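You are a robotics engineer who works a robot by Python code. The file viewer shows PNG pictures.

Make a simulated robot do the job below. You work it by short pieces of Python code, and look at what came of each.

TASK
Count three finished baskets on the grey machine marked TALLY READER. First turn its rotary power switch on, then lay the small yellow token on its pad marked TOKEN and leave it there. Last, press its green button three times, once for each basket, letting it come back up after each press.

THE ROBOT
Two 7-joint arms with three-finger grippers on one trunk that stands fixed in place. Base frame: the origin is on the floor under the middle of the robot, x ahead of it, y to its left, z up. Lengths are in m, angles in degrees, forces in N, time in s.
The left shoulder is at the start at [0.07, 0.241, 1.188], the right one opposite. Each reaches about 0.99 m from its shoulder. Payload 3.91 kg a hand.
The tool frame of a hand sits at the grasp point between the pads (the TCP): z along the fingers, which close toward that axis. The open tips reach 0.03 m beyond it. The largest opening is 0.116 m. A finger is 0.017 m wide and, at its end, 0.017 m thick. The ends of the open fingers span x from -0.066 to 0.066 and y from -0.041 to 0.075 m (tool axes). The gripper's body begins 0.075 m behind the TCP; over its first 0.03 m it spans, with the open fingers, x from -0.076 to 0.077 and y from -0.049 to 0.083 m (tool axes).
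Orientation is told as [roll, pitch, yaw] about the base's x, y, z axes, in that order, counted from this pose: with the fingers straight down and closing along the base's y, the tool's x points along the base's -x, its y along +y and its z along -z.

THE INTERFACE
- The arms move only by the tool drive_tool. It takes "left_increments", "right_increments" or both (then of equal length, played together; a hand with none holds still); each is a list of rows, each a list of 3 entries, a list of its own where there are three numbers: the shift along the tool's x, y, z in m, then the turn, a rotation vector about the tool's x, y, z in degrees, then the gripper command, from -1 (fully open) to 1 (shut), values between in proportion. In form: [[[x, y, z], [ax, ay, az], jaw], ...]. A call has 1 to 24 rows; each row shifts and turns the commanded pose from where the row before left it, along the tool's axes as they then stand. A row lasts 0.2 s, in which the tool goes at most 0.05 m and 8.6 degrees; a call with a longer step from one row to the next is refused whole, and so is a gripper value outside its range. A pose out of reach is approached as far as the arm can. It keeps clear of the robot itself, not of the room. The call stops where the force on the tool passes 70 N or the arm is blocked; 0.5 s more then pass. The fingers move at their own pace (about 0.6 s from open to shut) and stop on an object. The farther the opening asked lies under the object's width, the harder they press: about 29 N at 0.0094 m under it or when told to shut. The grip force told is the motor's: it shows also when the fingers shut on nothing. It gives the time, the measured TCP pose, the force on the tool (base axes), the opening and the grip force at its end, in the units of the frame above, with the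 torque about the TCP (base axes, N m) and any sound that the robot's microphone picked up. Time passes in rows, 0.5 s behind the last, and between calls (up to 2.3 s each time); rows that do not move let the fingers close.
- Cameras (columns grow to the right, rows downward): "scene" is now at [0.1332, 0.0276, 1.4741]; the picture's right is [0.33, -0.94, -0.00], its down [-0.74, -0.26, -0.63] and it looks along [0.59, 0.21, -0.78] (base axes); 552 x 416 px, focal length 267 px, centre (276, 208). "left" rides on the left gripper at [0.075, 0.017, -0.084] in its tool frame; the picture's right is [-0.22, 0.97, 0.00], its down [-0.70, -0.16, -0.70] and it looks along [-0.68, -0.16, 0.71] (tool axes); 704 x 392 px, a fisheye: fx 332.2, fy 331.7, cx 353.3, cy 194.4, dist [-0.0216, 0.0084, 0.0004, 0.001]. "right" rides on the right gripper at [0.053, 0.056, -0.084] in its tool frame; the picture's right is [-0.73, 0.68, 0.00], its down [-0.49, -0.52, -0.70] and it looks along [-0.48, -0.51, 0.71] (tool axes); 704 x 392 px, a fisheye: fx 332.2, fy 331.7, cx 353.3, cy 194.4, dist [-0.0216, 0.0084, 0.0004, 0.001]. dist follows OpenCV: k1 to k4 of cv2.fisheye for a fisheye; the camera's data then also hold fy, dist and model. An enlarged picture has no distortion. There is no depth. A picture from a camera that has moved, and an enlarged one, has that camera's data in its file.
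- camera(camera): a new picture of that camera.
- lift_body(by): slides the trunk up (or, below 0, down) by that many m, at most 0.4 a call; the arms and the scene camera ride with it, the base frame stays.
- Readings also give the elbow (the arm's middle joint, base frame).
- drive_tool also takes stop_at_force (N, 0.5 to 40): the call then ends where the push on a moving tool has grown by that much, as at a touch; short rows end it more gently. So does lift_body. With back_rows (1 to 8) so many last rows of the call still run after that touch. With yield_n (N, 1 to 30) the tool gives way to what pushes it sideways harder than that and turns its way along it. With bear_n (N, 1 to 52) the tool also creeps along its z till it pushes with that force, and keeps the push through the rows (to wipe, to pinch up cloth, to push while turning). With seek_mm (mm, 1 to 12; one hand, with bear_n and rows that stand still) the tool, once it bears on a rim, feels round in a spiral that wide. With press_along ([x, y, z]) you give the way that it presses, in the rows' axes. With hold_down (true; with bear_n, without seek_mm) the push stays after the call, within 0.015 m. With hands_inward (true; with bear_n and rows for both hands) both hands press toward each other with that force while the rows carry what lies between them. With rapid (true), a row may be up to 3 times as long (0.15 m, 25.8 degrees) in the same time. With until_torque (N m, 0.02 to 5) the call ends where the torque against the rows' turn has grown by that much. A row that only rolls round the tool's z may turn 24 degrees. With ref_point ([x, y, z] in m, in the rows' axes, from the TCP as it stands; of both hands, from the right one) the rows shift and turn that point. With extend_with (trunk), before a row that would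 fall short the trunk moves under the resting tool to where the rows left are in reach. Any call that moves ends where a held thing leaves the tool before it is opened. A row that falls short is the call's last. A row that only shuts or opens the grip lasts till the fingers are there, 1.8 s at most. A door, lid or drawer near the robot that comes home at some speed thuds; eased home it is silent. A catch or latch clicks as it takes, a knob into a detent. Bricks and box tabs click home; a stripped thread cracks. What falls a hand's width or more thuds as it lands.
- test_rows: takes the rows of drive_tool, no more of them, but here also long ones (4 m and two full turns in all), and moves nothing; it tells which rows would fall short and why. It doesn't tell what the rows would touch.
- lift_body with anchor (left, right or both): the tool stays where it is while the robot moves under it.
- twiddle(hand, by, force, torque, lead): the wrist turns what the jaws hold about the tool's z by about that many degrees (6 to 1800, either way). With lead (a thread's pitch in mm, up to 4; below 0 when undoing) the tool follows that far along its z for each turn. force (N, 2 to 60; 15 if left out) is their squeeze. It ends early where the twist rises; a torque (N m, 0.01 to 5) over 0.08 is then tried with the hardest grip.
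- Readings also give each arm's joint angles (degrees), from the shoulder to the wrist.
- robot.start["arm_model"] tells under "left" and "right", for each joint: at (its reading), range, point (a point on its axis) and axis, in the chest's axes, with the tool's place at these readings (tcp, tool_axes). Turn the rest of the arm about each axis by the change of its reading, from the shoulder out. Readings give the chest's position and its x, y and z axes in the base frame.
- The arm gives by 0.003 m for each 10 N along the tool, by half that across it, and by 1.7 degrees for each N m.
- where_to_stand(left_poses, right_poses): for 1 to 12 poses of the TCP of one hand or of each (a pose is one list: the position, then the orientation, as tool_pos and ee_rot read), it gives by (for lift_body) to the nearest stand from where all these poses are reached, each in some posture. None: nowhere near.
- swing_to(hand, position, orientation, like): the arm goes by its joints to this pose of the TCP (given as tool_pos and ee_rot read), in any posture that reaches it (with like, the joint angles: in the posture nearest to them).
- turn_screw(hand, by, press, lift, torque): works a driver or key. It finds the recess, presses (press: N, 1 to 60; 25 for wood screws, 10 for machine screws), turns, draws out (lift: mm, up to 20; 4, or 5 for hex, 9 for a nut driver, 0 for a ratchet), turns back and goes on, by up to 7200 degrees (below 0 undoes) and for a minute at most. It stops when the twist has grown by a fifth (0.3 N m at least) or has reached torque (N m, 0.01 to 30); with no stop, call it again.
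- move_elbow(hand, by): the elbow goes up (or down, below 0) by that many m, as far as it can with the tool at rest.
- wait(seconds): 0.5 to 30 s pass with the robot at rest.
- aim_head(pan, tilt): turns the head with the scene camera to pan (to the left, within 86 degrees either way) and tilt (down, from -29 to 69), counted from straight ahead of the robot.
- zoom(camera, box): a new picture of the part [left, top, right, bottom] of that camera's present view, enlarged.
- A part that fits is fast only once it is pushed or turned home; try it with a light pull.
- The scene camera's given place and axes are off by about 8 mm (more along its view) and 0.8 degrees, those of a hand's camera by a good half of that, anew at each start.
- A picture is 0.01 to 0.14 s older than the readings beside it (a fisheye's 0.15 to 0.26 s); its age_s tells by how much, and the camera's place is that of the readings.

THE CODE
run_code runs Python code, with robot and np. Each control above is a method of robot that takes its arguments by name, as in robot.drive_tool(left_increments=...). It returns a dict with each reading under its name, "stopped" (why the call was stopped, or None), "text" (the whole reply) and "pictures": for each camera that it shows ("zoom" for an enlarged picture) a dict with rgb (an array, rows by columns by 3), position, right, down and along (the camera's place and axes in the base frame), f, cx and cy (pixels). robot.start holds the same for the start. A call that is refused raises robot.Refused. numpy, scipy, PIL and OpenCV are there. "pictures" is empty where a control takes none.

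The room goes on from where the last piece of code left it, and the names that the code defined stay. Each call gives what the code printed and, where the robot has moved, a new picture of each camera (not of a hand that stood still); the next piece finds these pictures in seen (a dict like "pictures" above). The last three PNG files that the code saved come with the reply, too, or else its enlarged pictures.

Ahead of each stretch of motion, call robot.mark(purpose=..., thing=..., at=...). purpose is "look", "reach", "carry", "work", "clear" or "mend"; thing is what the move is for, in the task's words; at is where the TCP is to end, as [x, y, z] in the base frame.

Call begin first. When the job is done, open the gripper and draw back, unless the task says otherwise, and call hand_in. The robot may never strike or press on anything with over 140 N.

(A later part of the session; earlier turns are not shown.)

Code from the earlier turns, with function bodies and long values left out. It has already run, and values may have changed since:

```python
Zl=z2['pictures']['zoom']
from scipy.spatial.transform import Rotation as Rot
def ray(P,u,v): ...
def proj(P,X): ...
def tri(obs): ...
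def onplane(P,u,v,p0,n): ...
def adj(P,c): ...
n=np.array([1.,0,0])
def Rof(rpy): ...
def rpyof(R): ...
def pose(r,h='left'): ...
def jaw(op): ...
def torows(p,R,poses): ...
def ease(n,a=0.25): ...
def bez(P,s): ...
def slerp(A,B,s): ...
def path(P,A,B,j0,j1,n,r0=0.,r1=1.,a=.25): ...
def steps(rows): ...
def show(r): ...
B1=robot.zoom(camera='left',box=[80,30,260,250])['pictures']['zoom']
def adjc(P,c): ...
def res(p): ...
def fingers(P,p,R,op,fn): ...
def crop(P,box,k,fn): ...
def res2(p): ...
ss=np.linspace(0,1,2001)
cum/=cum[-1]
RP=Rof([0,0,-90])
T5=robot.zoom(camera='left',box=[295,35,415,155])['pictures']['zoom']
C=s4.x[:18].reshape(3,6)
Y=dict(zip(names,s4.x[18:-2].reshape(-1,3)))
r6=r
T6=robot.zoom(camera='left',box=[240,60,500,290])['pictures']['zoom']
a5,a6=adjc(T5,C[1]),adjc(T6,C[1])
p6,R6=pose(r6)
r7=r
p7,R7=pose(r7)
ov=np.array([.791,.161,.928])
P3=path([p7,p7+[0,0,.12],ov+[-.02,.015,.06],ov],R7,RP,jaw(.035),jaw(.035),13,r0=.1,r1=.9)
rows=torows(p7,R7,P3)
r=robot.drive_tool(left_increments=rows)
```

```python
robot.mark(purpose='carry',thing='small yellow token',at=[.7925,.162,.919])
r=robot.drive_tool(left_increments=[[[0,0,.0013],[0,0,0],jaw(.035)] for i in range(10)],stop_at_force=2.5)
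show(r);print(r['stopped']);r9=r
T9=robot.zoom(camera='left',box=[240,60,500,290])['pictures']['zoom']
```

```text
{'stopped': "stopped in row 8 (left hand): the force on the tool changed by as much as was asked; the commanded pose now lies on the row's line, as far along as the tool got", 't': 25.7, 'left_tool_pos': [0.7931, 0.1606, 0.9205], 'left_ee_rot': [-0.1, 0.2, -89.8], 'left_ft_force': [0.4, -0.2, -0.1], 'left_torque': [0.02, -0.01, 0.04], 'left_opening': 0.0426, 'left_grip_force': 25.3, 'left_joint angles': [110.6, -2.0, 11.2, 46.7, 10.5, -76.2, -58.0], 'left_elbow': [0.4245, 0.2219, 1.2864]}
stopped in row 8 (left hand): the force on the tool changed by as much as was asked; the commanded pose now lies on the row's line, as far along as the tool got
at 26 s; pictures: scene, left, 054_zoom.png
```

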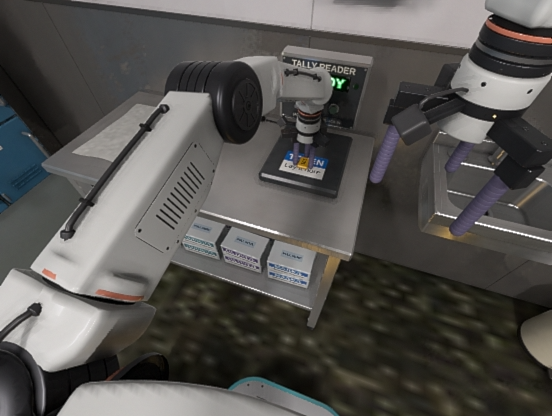

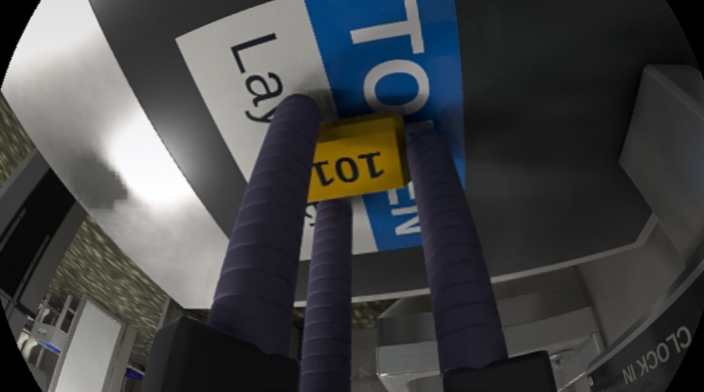

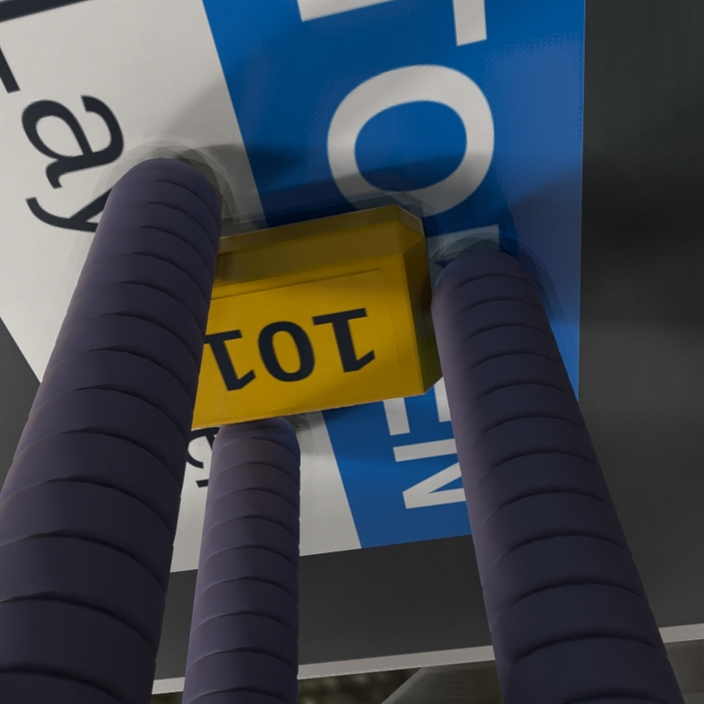

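```python
p9,R9=pose(r9)
btn=np.array([.8954,.1093,1.0352])
RB=Rot.from_euler('y',-62,degrees=True).as_matrix()@RP
tipc=np.array([0,.009,.0205])
preB=btn-[.0085+.010,0,0]-RB@tipc;print(preB,RB)
rise=p9+[0,0,.03]
P4=[(p9,R9,jaw(.060)),(p9,R9,jaw(.060)),(p9+[0,0,.011],R9,jaw(.060)),(rise,R9,jaw(.060))]
N=11
for s_ in np.interp(np.arange(1,N+1)/N,ss,cum):
    P4.append((bez([rise,rise+[0,0,.06],preB+[-.06,0,0],preB],s_),slerp(R9,RB,min(1,s_/.95)),jaw(.06*max(0,1-s_*1.6))))
rows4=torows(p9,R9,P4);print(steps(rows4))
for q,Q,j in P4: print(q,q+Q@[0,.06,-.09],q+Q@[.075,.045,-.084])
print(robot.test_rows(left_increments=rows4+torows(preB,RB,[(preB+[.02,0,0],RB,1)]))['text'])
Lc=dict(seen['left']);Mx=RB@R9.T
Lc['position']=preB+Mx@(Lc['position']-p9)
for k in('right','down','along'):Lc[k]=Mx@Lc[k]
for k in('disp_tl','disp_tr','disp_bl','disp_br','btn'):print(k,proj(Lc,Y[k]))
```

```text
[0.8546 0.1093 1.0369] [[-0.      0.4695  0.8829]
 [ 1.      0.      0.    ]
 [-0.      0.8829 -0.4695]]
(np.float64(0.019000000000000024), np.float64(6.8270292112083455))
[0.7931 0.1606 0.9205] [0.8533 0.1605 1.0104] [0.838  0.2355 1.0047]
[0.7931 0.1606 0.9205] [0.8533 0.1605 1.0104] [0.838  0.2355 1.0047]
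[0.7931 0.1606 0.9315] [0.8533 0.1605 1.0214] [0.838  0.2355 1.0157]
[0.7931 0.1606 0.9505] [0.8533 0.1605 1.0404] [0.838  0.2355 1.0347]
[0.7932 0.159  0.9682] [0.8423 0.1589 1.0646] [0.8278 0.2339 1.0571]
[0.7938 0.1548 0.9837] [0.8311 0.1547 1.0852] [0.8177 0.2297 1.0761]
[0.7953 0.1487 0.9971] [0.8203 0.1486 1.1023] [0.8081 0.2236 1.0916]
[0.798  0.1414 1.0084] [0.8104 0.1412 1.1159] [0.7996 0.2162 1.1038]
[0.8023 0.1334 1.0178] [0.8019 0.1333 1.126 ] [0.7927 0.2083 1.1127]
[0.8087 0.1256 1.0253] [0.7955 0.1255 1.1327] [0.7879 0.2005 1.1184]
[0.8174 0.1186 1.0309] [0.7917 0.1186 1.1359] [0.7859 0.1936 1.1208]
[0.829  0.1132 1.0346] [0.791  0.1131 1.1359] [0.787  0.1881 1.1202]
[0.842  0.1101 1.0364] [0.7935 0.1101 1.1331] [0.7912 0.1851 1.1171]
[0.8513 0.1094 1.0368] [0.8    0.1094 1.1321] [0.7982 0.1844 1.116 ]
[0.8546 0.1093 1.0369] [0.8033 0.1093 1.1321] [0.8015 0.1843 1.116 ]
every row is in reach
disp_tl [ 647.4142 -225.3705]
disp_tr [606.6027 193.9763]
disp_bl [ 502.731  -227.3172]
disp_br [523.5488 177.4708]
btn [396.486  120.3466]
at 26 s; pictures: scene
```

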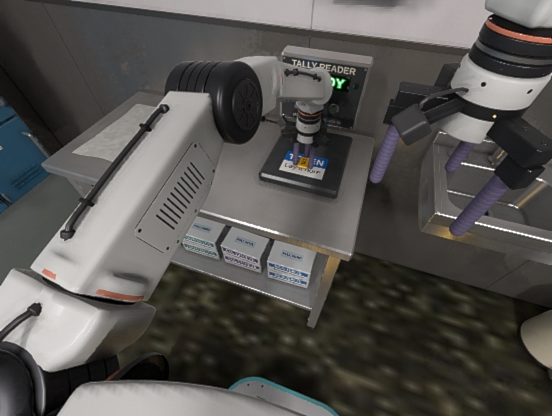

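```python
robot.mark(purpose='clear',thing='small yellow token',at=[float(a) for a in rise])
ra=robot.drive_tool(left_increments=rows4[:4])
show(ra)
if ra['stopped'] is None:
    robot.mark(purpose='reach',thing='green button',at=[float(a) for a in preB])
    pa,Ra_=pose(ra)
    r=robot.drive_tool(left_increments=rows4[4:])
    print(r['text']);r10=r
    B10=robot.zoom(camera='left',box=[300,50,500,250])['pictures']['zoom']
    S10=robot.zoom(camera='scene',box=[255,40,385,200])['pictures']['zoom']
```

```text
{'stopped': None, 't': 27.3, 'left_tool_pos': [0.7921, 0.1608, 0.9507], 'left_ee_rot': [-0.1, 0.2, -89.8], 'left_ft_force': [-0.7, -0.2, 0.1], 'left_torque': [0.0, 0.01, -0.02], 'left_opening': 0.0598, 'left_grip_force': 0.1, 'left_joint angles': [113.2, -1.7, 11.7, 47.2, 11.3, -79.0, -56.9], 'left_elbow': [0.4232, 0.2261, 1.3044]}
t: 32.0
left_tool_pos: [0.8521, 0.1097, 1.0367]
left_ee_rot: [61.9, -0.2, -89.9]
left_ft_force: [-0.4, -0.1, 0.1]
left_torque: [-0.01, 0.0, 0.01]
left_opening: 0.0088
left_grip_force: 28.7
left_joint angles: [121.3, 15.4, 37.0, 87.0, -126.6, -43.8, 33.6]
left_elbow: [0.3919, 0.3226, 1.354]
right_tool_pos: [0.427, -0.0812, 1.2434]
right_ee_rot: [0.0, 0.2, -0.1]
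right_ft_force: [0.3, -0.4, 0.0]
right_torque: [0.03, -0.02, 0.02]
right_opening: 0.1158
right_grip_force: 0.0
right_joint angles: [147.1, 35.8, 69.8, 111.8, 101.9, 109.4, -147.7]
right_elbow: [0.2511, -0.4318, 1.4472]
left joints allow a turn about the tool's z of: [130.0, -200.0]
trunk travel left (down, up): [-0.724, 0.116]
chest position: [0.0057, -0.0, 1.1864]
chest axes: [[1.0, 0.0, -0.0041], [0.0, 1.0, 0.0003], [0.0041, -0.0003, 1.0]]
head pan, tilt: [19.2, 51.0]
at 33 s; pictures: scene, left, 060_zoom.png, 061_zoom.png
```

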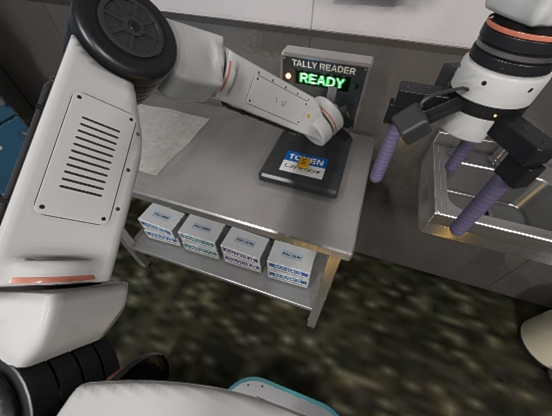

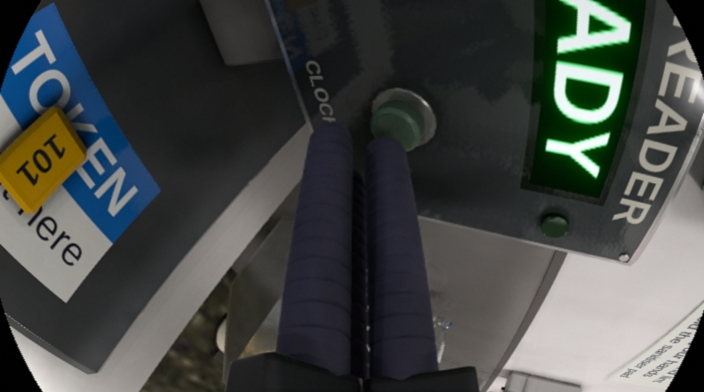

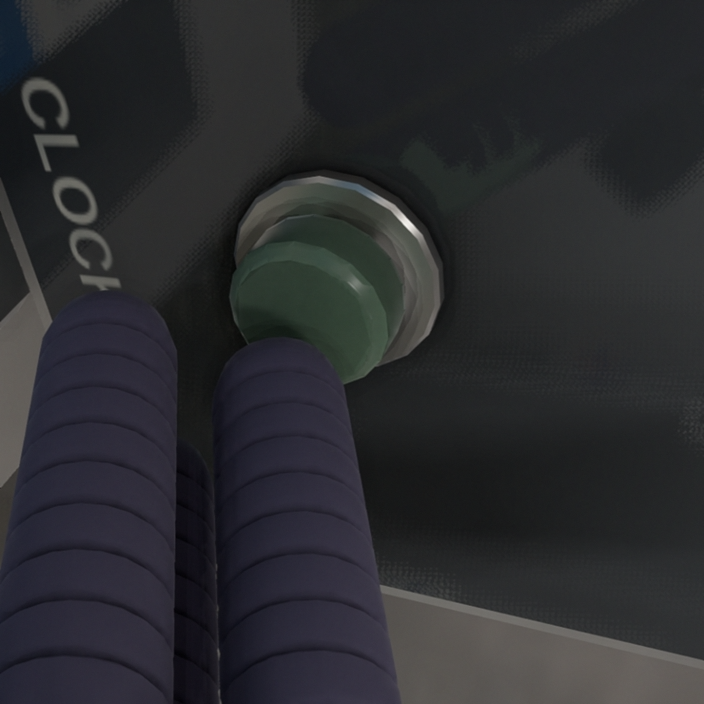

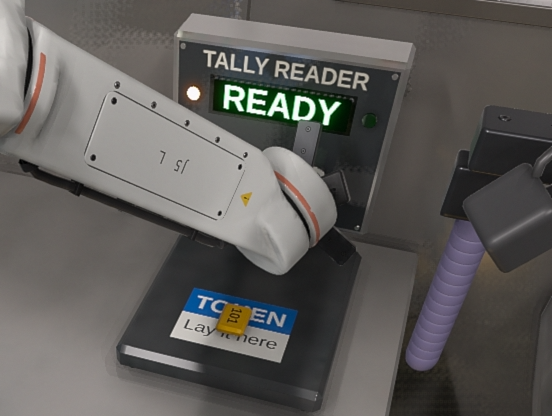

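```python
p10,R10=pose(r10)
a10=adjc(B10,C[1])
Xb,rr=tri([(a10,305,316),(adjc(B1,C[1]),551,419),(adjc(Zl,C[1]),316,237)]);print(Xb,rr)
print(onplane(a10,305,316,btn,n))
tip=p10+R10@np.array([0,.0044+.0085,.0205]);print('tip centre',tip)
print(proj(a10,tip))
o,d=ray(a10,280,402);print(o+d*((tip-o)@d))
```

```text
[0.8949 0.1101 1.0356] [0.0011, 0.0008, 0.0014]
[0.8954 0.1097 1.0341]
tip centre [0.8763 0.1097 1.0384]
[276.652  406.4778]
[0.8768 0.1101 1.0387]
at 33 s; pictures: none, as the robot has not moved
```

```python
def wrow(R,d,j=1.): return [[float(a) for a in R.T@np.array(d)],[0,0,0],j]
robot.mark(purpose='work',thing='green button',at=[.867,.1097,1.0337])
rows=[wrow(R10,[.0035,0,-.0017]),wrow(R10,[.0035,0,-.0013])]+[wrow(R10,[.0015,0,0]) for i in range(11)]+[wrow(R10,[-.006,0,0])]*2
r=robot.drive_tool(left_increments=rows,stop_at_force=8,back_rows=2)
print(r['text']);r11=r
B11=robot.zoom(camera='left',box=[300,50,500,250])['pictures']['zoom']
S11=robot.zoom(camera='scene',box=[265,40,385,135])['pictures']['zoom']
```

```text
t: 37.3
left_tool_pos: [0.8561, 0.1123, 1.0342]
left_ee_rot: [61.9, -0.1, -89.9]
left_ft_force: [0.1, -0.2, -0.1]
left_torque: [0.0, -0.03, 0.0]
left_opening: 0.0088
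left_grip_force: 28.8
left_joint angles: [120.9, 15.2, 36.7, 86.4, -126.9, -43.3, 33.7]
left_elbow: [0.3935, 0.3205, 1.348]
right_tool_pos: [0.4269, -0.0809, 1.2435]
right_ee_rot: [0.0, 0.2, -0.1]
right_ft_force: [0.0, -0.6, 0.1]
right_torque: [0.03, -0.05, 0.02]
right_opening: 0.1158
right_grip_force: 0.3
right_joint angles: [147.1, 35.8, 69.8, 111.8, 101.9, 109.4, -147.7]
right_elbow: [0.2511, -0.4318, 1.4472]
left joints allow a turn about the tool's z of: [130.0, -200.0]
a touch in row 11; it went on from row 14
trunk travel left (down, up): [-0.723, 0.117]
chest position: [0.0057, 0.0002, 1.1864]
chest axes: [[1.0, -0.0002, -0.004], [0.0002, 1.0, 0.0001], [0.004, -0.0001, 1.0]]
head pan, tilt: [19.2, 51.0]
heard: click
at 38 s; pictures: scene, left, 064_zoom.png, 065_zoom.png
```

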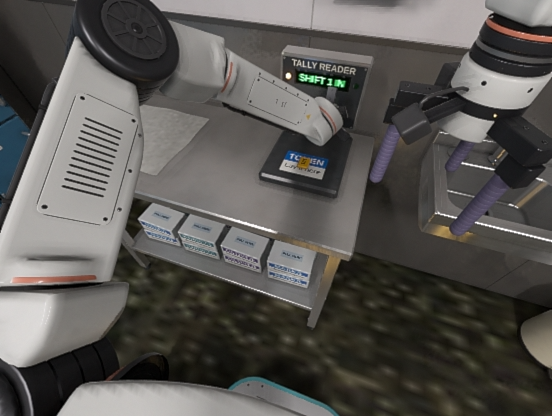

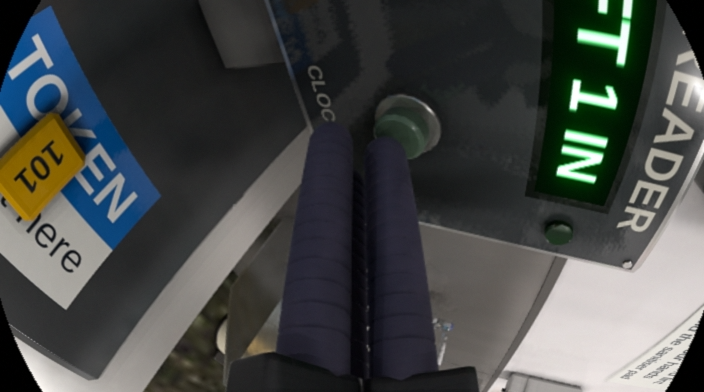

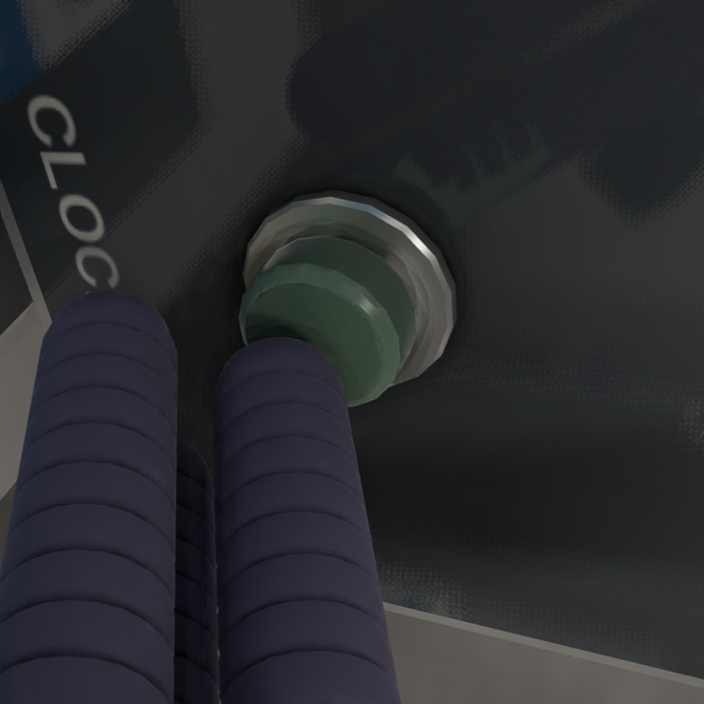

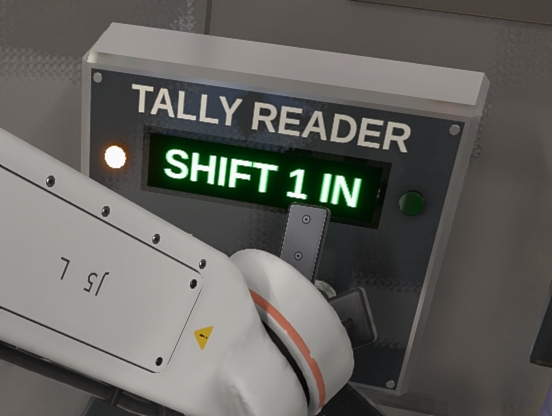

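```python
def press(r):
    p,R=pose(r)
    dy=float(np.clip(.1103-p[1],-.002,.002));dz=float(np.clip(1.0337-p[2],-.002,.002))
    robot.mark(purpose='work',thing='green button',at=[.868,.1103,1.0337])
    rows=[wrow(R,[.0035,dy,dz])]+[wrow(R,[.0015,0,0]) for i in range(11)]+[wrow(R,[-.006,0,0])]*2
    return robot.drive_tool(left_increments=rows,stop_at_force=8,back_rows=2)
r=press(r11);print(r['text']);r12=r
B12=robot.zoom(camera='left',box=[300,50,500,250])['pictures']['zoom']
S12=robot.zoom(camera='scene',box=[265,40,385,135])['pictures']['zoom']
```

```text
t: 42.4
left_tool_pos: [0.8565, 0.1074, 1.0339]
left_ee_rot: [61.9, -0.2, -89.9]
left_ft_force: [0.1, 0.9, -0.1]
left_torque: [0.0, -0.02, 0.0]
left_opening: 0.0083
left_grip_force: 28.8
left_joint angles: [121.0, 14.7, 36.6, 86.3, -126.6, -43.4, 34.0]
left_elbow: [0.396, 0.3153, 1.3505]
right_tool_pos: [0.4269, -0.081, 1.2434]
right_ee_rot: [0.0, 0.2, -0.1]
right_ft_force: [-0.9, -0.4, 0.4]
right_torque: [-0.04, -0.01, 0.0]
right_opening: 0.1158
right_grip_force: 0.1
right_joint angles: [147.1, 35.8, 69.8, 111.8, 101.9, 109.4, -147.7]
right_elbow: [0.2511, -0.4318, 1.4472]
left joints allow a turn about the tool's z of: [130.0, -200.0]
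a touch in row 10; it went on from row 13
trunk travel left (down, up): [-0.723, 0.117]
chest position: [0.0057, 0.0002, 1.1864]
chest axes: [[1.0, -0.0002, -0.0039], [0.0002, 1.0, 0.0002], [0.0039, -0.0002, 1.0]]
head pan, tilt: [19.2, 51.0]
heard: click
at 44 s; pictures: scene, left, 068_zoom.png, 069_zoom.png
```

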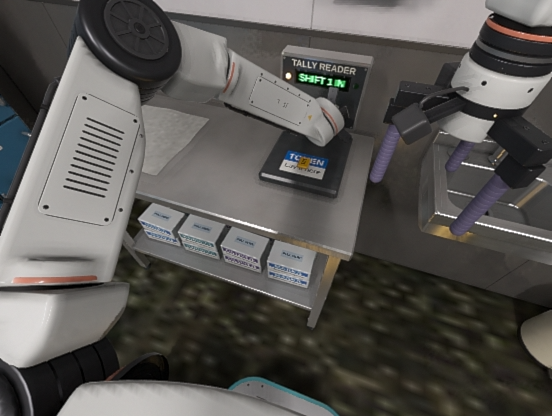

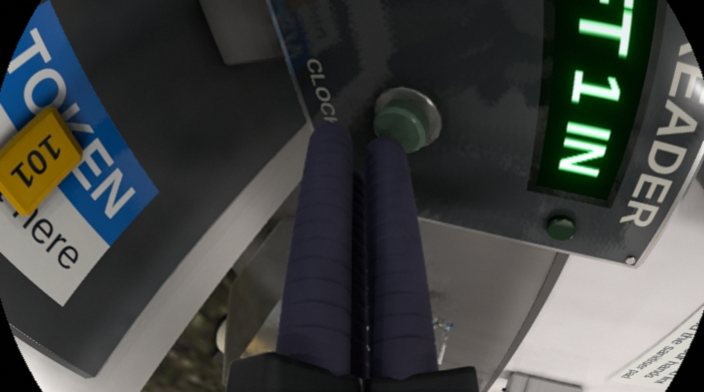

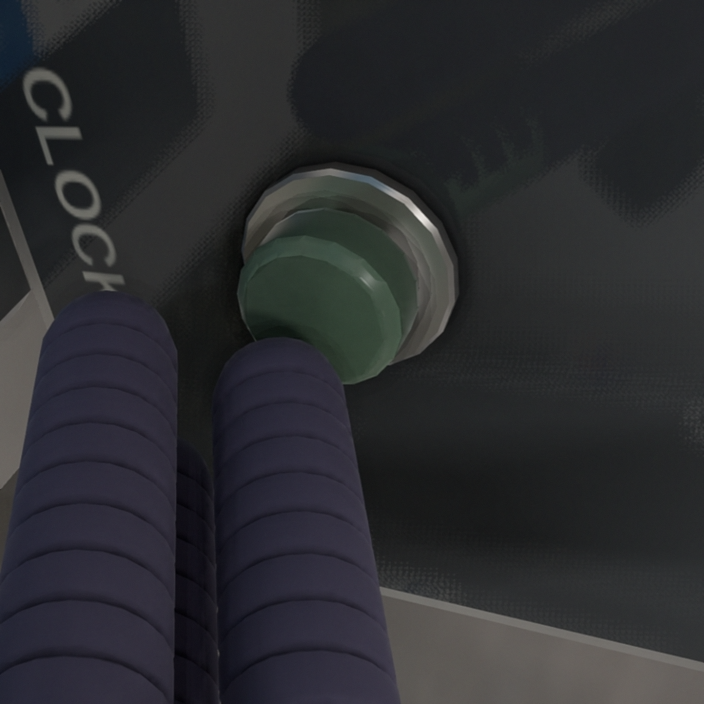

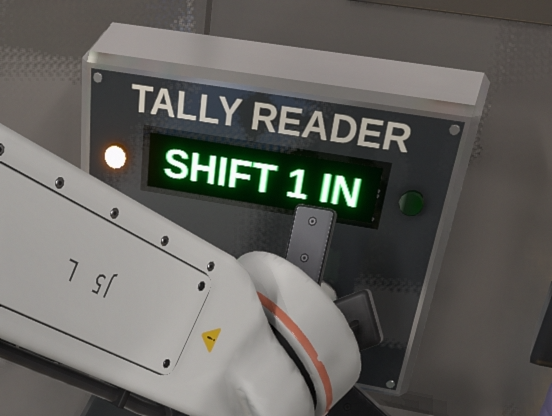

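```python
p,R=pose(r12)
robot.mark(purpose='work',thing='green button',at=[.868,.109,1.0339])
rows=[wrow(R,[.0035,.001,0])]+[wrow(R,[.0015,0,0]) for i in range(11)]+[wrow(R,[-.006,0,0])]*2
r=robot.drive_tool(left_increments=rows,stop_at_force=8,back_rows=2)
print(r['text']);r13=r
B13=robot.zoom(camera='left',box=[300,50,500,250])['pictures']['zoom']
S13=robot.zoom(camera='scene',box=[265,40,385,135])['pictures']['zoom']
```

```text
t: 47.8
left_tool_pos: [0.8558, 0.1091, 1.0349]
left_ee_rot: [61.8, -0.2, -89.9]
left_ft_force: [0.4, -0.2, 0.7]
left_torque: [0.0, -0.01, 0.01]
left_opening: 0.0083
left_grip_force: 29.0
left_joint angles: [121.1, 14.7, 36.3, 86.3, -126.8, -43.1, 34.0]
left_elbow: [0.3942, 0.3173, 1.3525]
right_tool_pos: [0.4273, -0.0812, 1.2433]
right_ee_rot: [0.0, 0.2, -0.1]
right_ft_force: [0.7, -0.5, 0.3]
right_torque: [-0.02, 0.0, -0.01]
right_opening: 0.1158
right_grip_force: 0.0
right_joint angles: [147.1, 35.8, 69.8, 111.8, 101.9, 109.4, -147.7]
right_elbow: [0.2511, -0.4318, 1.4472]
left joints allow a turn about the tool's z of: [130.0, -200.0]
a touch in row 10; it went on from row 13
trunk travel left (down, up): [-0.723, 0.117]
chest position: [0.0059, 0.0001, 1.1864]
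chest axes: [[1.0, 0.0, -0.0042], [0.0, 1.0, 0.0003], [0.0042, -0.0003, 1.0]]
head pan, tilt: [19.2, 51.0]
heard: click
at 49 s; pictures: scene, 072_zoom.png, 073_zoom.png
```

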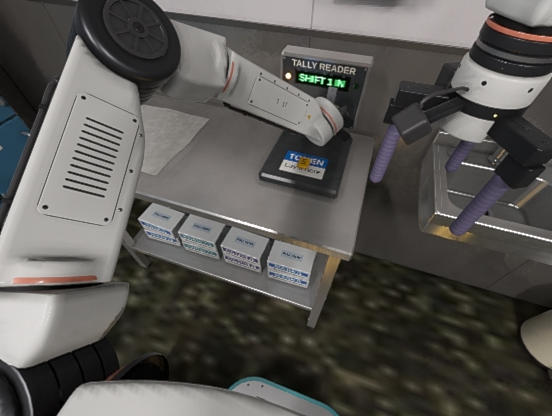

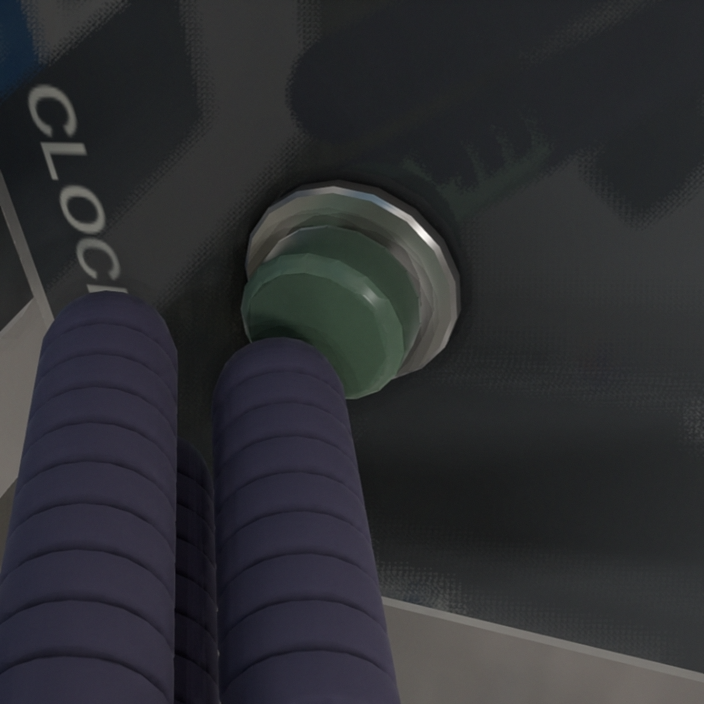

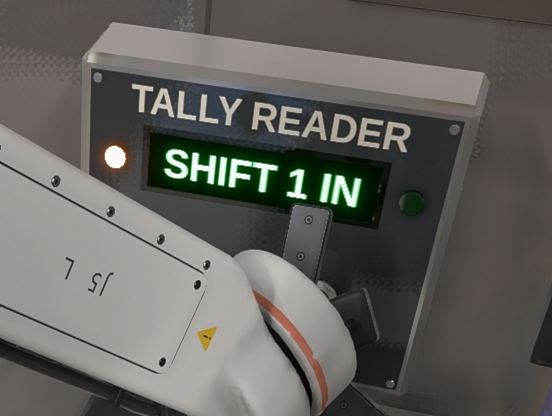

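```python
p,R=pose(r13)
end=np.array([.70,.20,1.09])
P5=[(bez([p,p+[-.08,0,.015],end],s_),R,1-2*float(np.clip((s_-.15)/.6,0,1))) for s_ in ease(8)]
rows=torows(p,R,P5);print(steps(rows))
t=robot.test_rows(left_increments=rows)['text'];print(t)
if 'every row is in reach' in t:
    robot.mark(purpose='clear',thing='green button',at=[float(a) for a in end])
    r=robot.drive_tool(left_increments=rows);print(r['text'])
    robot.zoom(camera='scene',box=[245,40,385,205])
    robot.zoom(camera='left',box=[200,0,600,330])
```

```text
(np.float64(0.03605915967784541), np.float64(0.0))
every row is in reach
t: 53.4
left_tool_pos: [0.6994, 0.2005, 1.0861]
left_ee_rot: [62.3, -0.2, -90.1]
left_ft_force: [-0.2, -0.2, 0.2]
left_torque: [0.01, 0.0, -0.01]
left_opening: 0.1161
left_grip_force: 0.1
left_joint angles: [141.8, 36.0, 30.0, 121.5, -132.6, -53.6, 39.6]
left_elbow: [0.2862, 0.4441, 1.4134]
right_tool_pos: [0.4282, -0.0804, 1.2435]
right_ee_rot: [0.0, 0.3, -0.1]
right_ft_force: [-0.8, -0.2, -0.3]
right_torque: [0.01, 0.0, -0.01]
right_opening: 0.1158
right_grip_force: 0.1
right_joint angles: [146.9, 35.8, 69.7, 111.8, 101.8, 109.3, -147.7]
right_elbow: [0.2551, -0.4318, 1.4497]
left joints allow a turn about the tool's z of: [270.0, -160.0]
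trunk travel left (down, up): [-0.723, 0.117]
chest position: [0.0045, 0.0003, 1.1864]
chest axes: [[1.0, 0.0, -0.0037], [0.0, 1.0, -0.0002], [0.0037, 0.0002, 1.0]]
head pan, tilt: [19.2, 51.0]
at 53 s; pictures: scene, left, 077_zoom.png, 078_zoom.png
```

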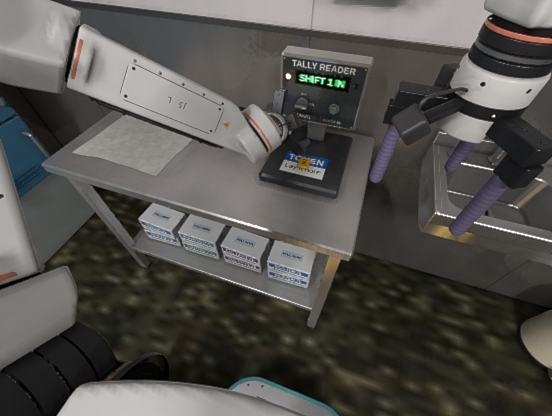

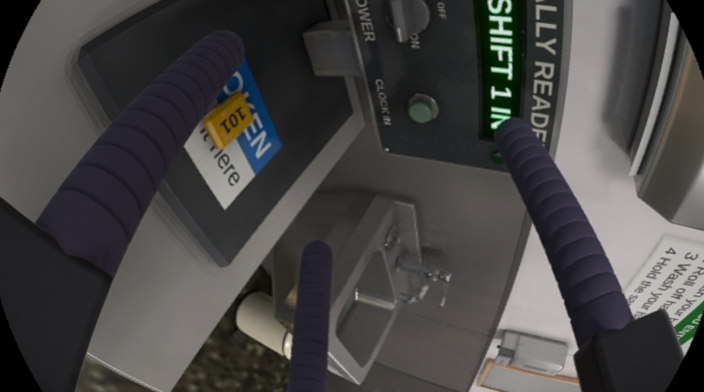

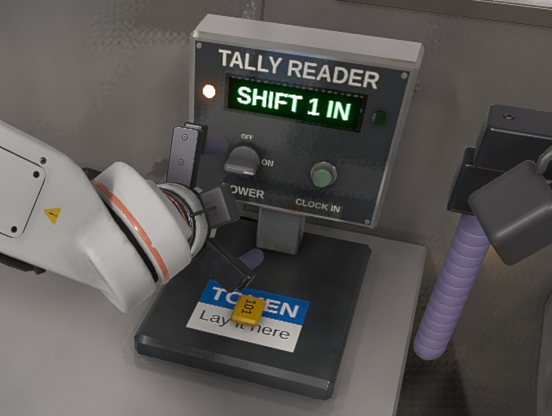

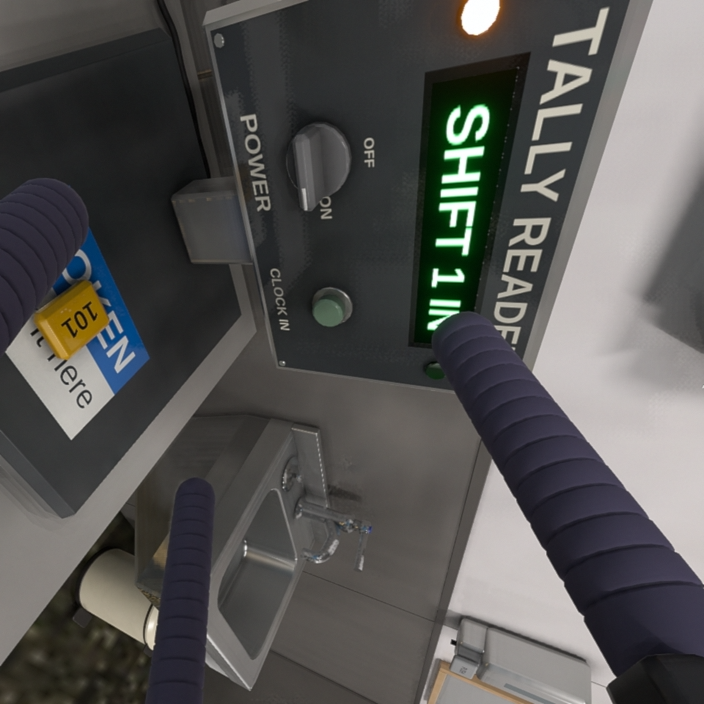

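Request:
hand_in()

```text
Handed in.
```

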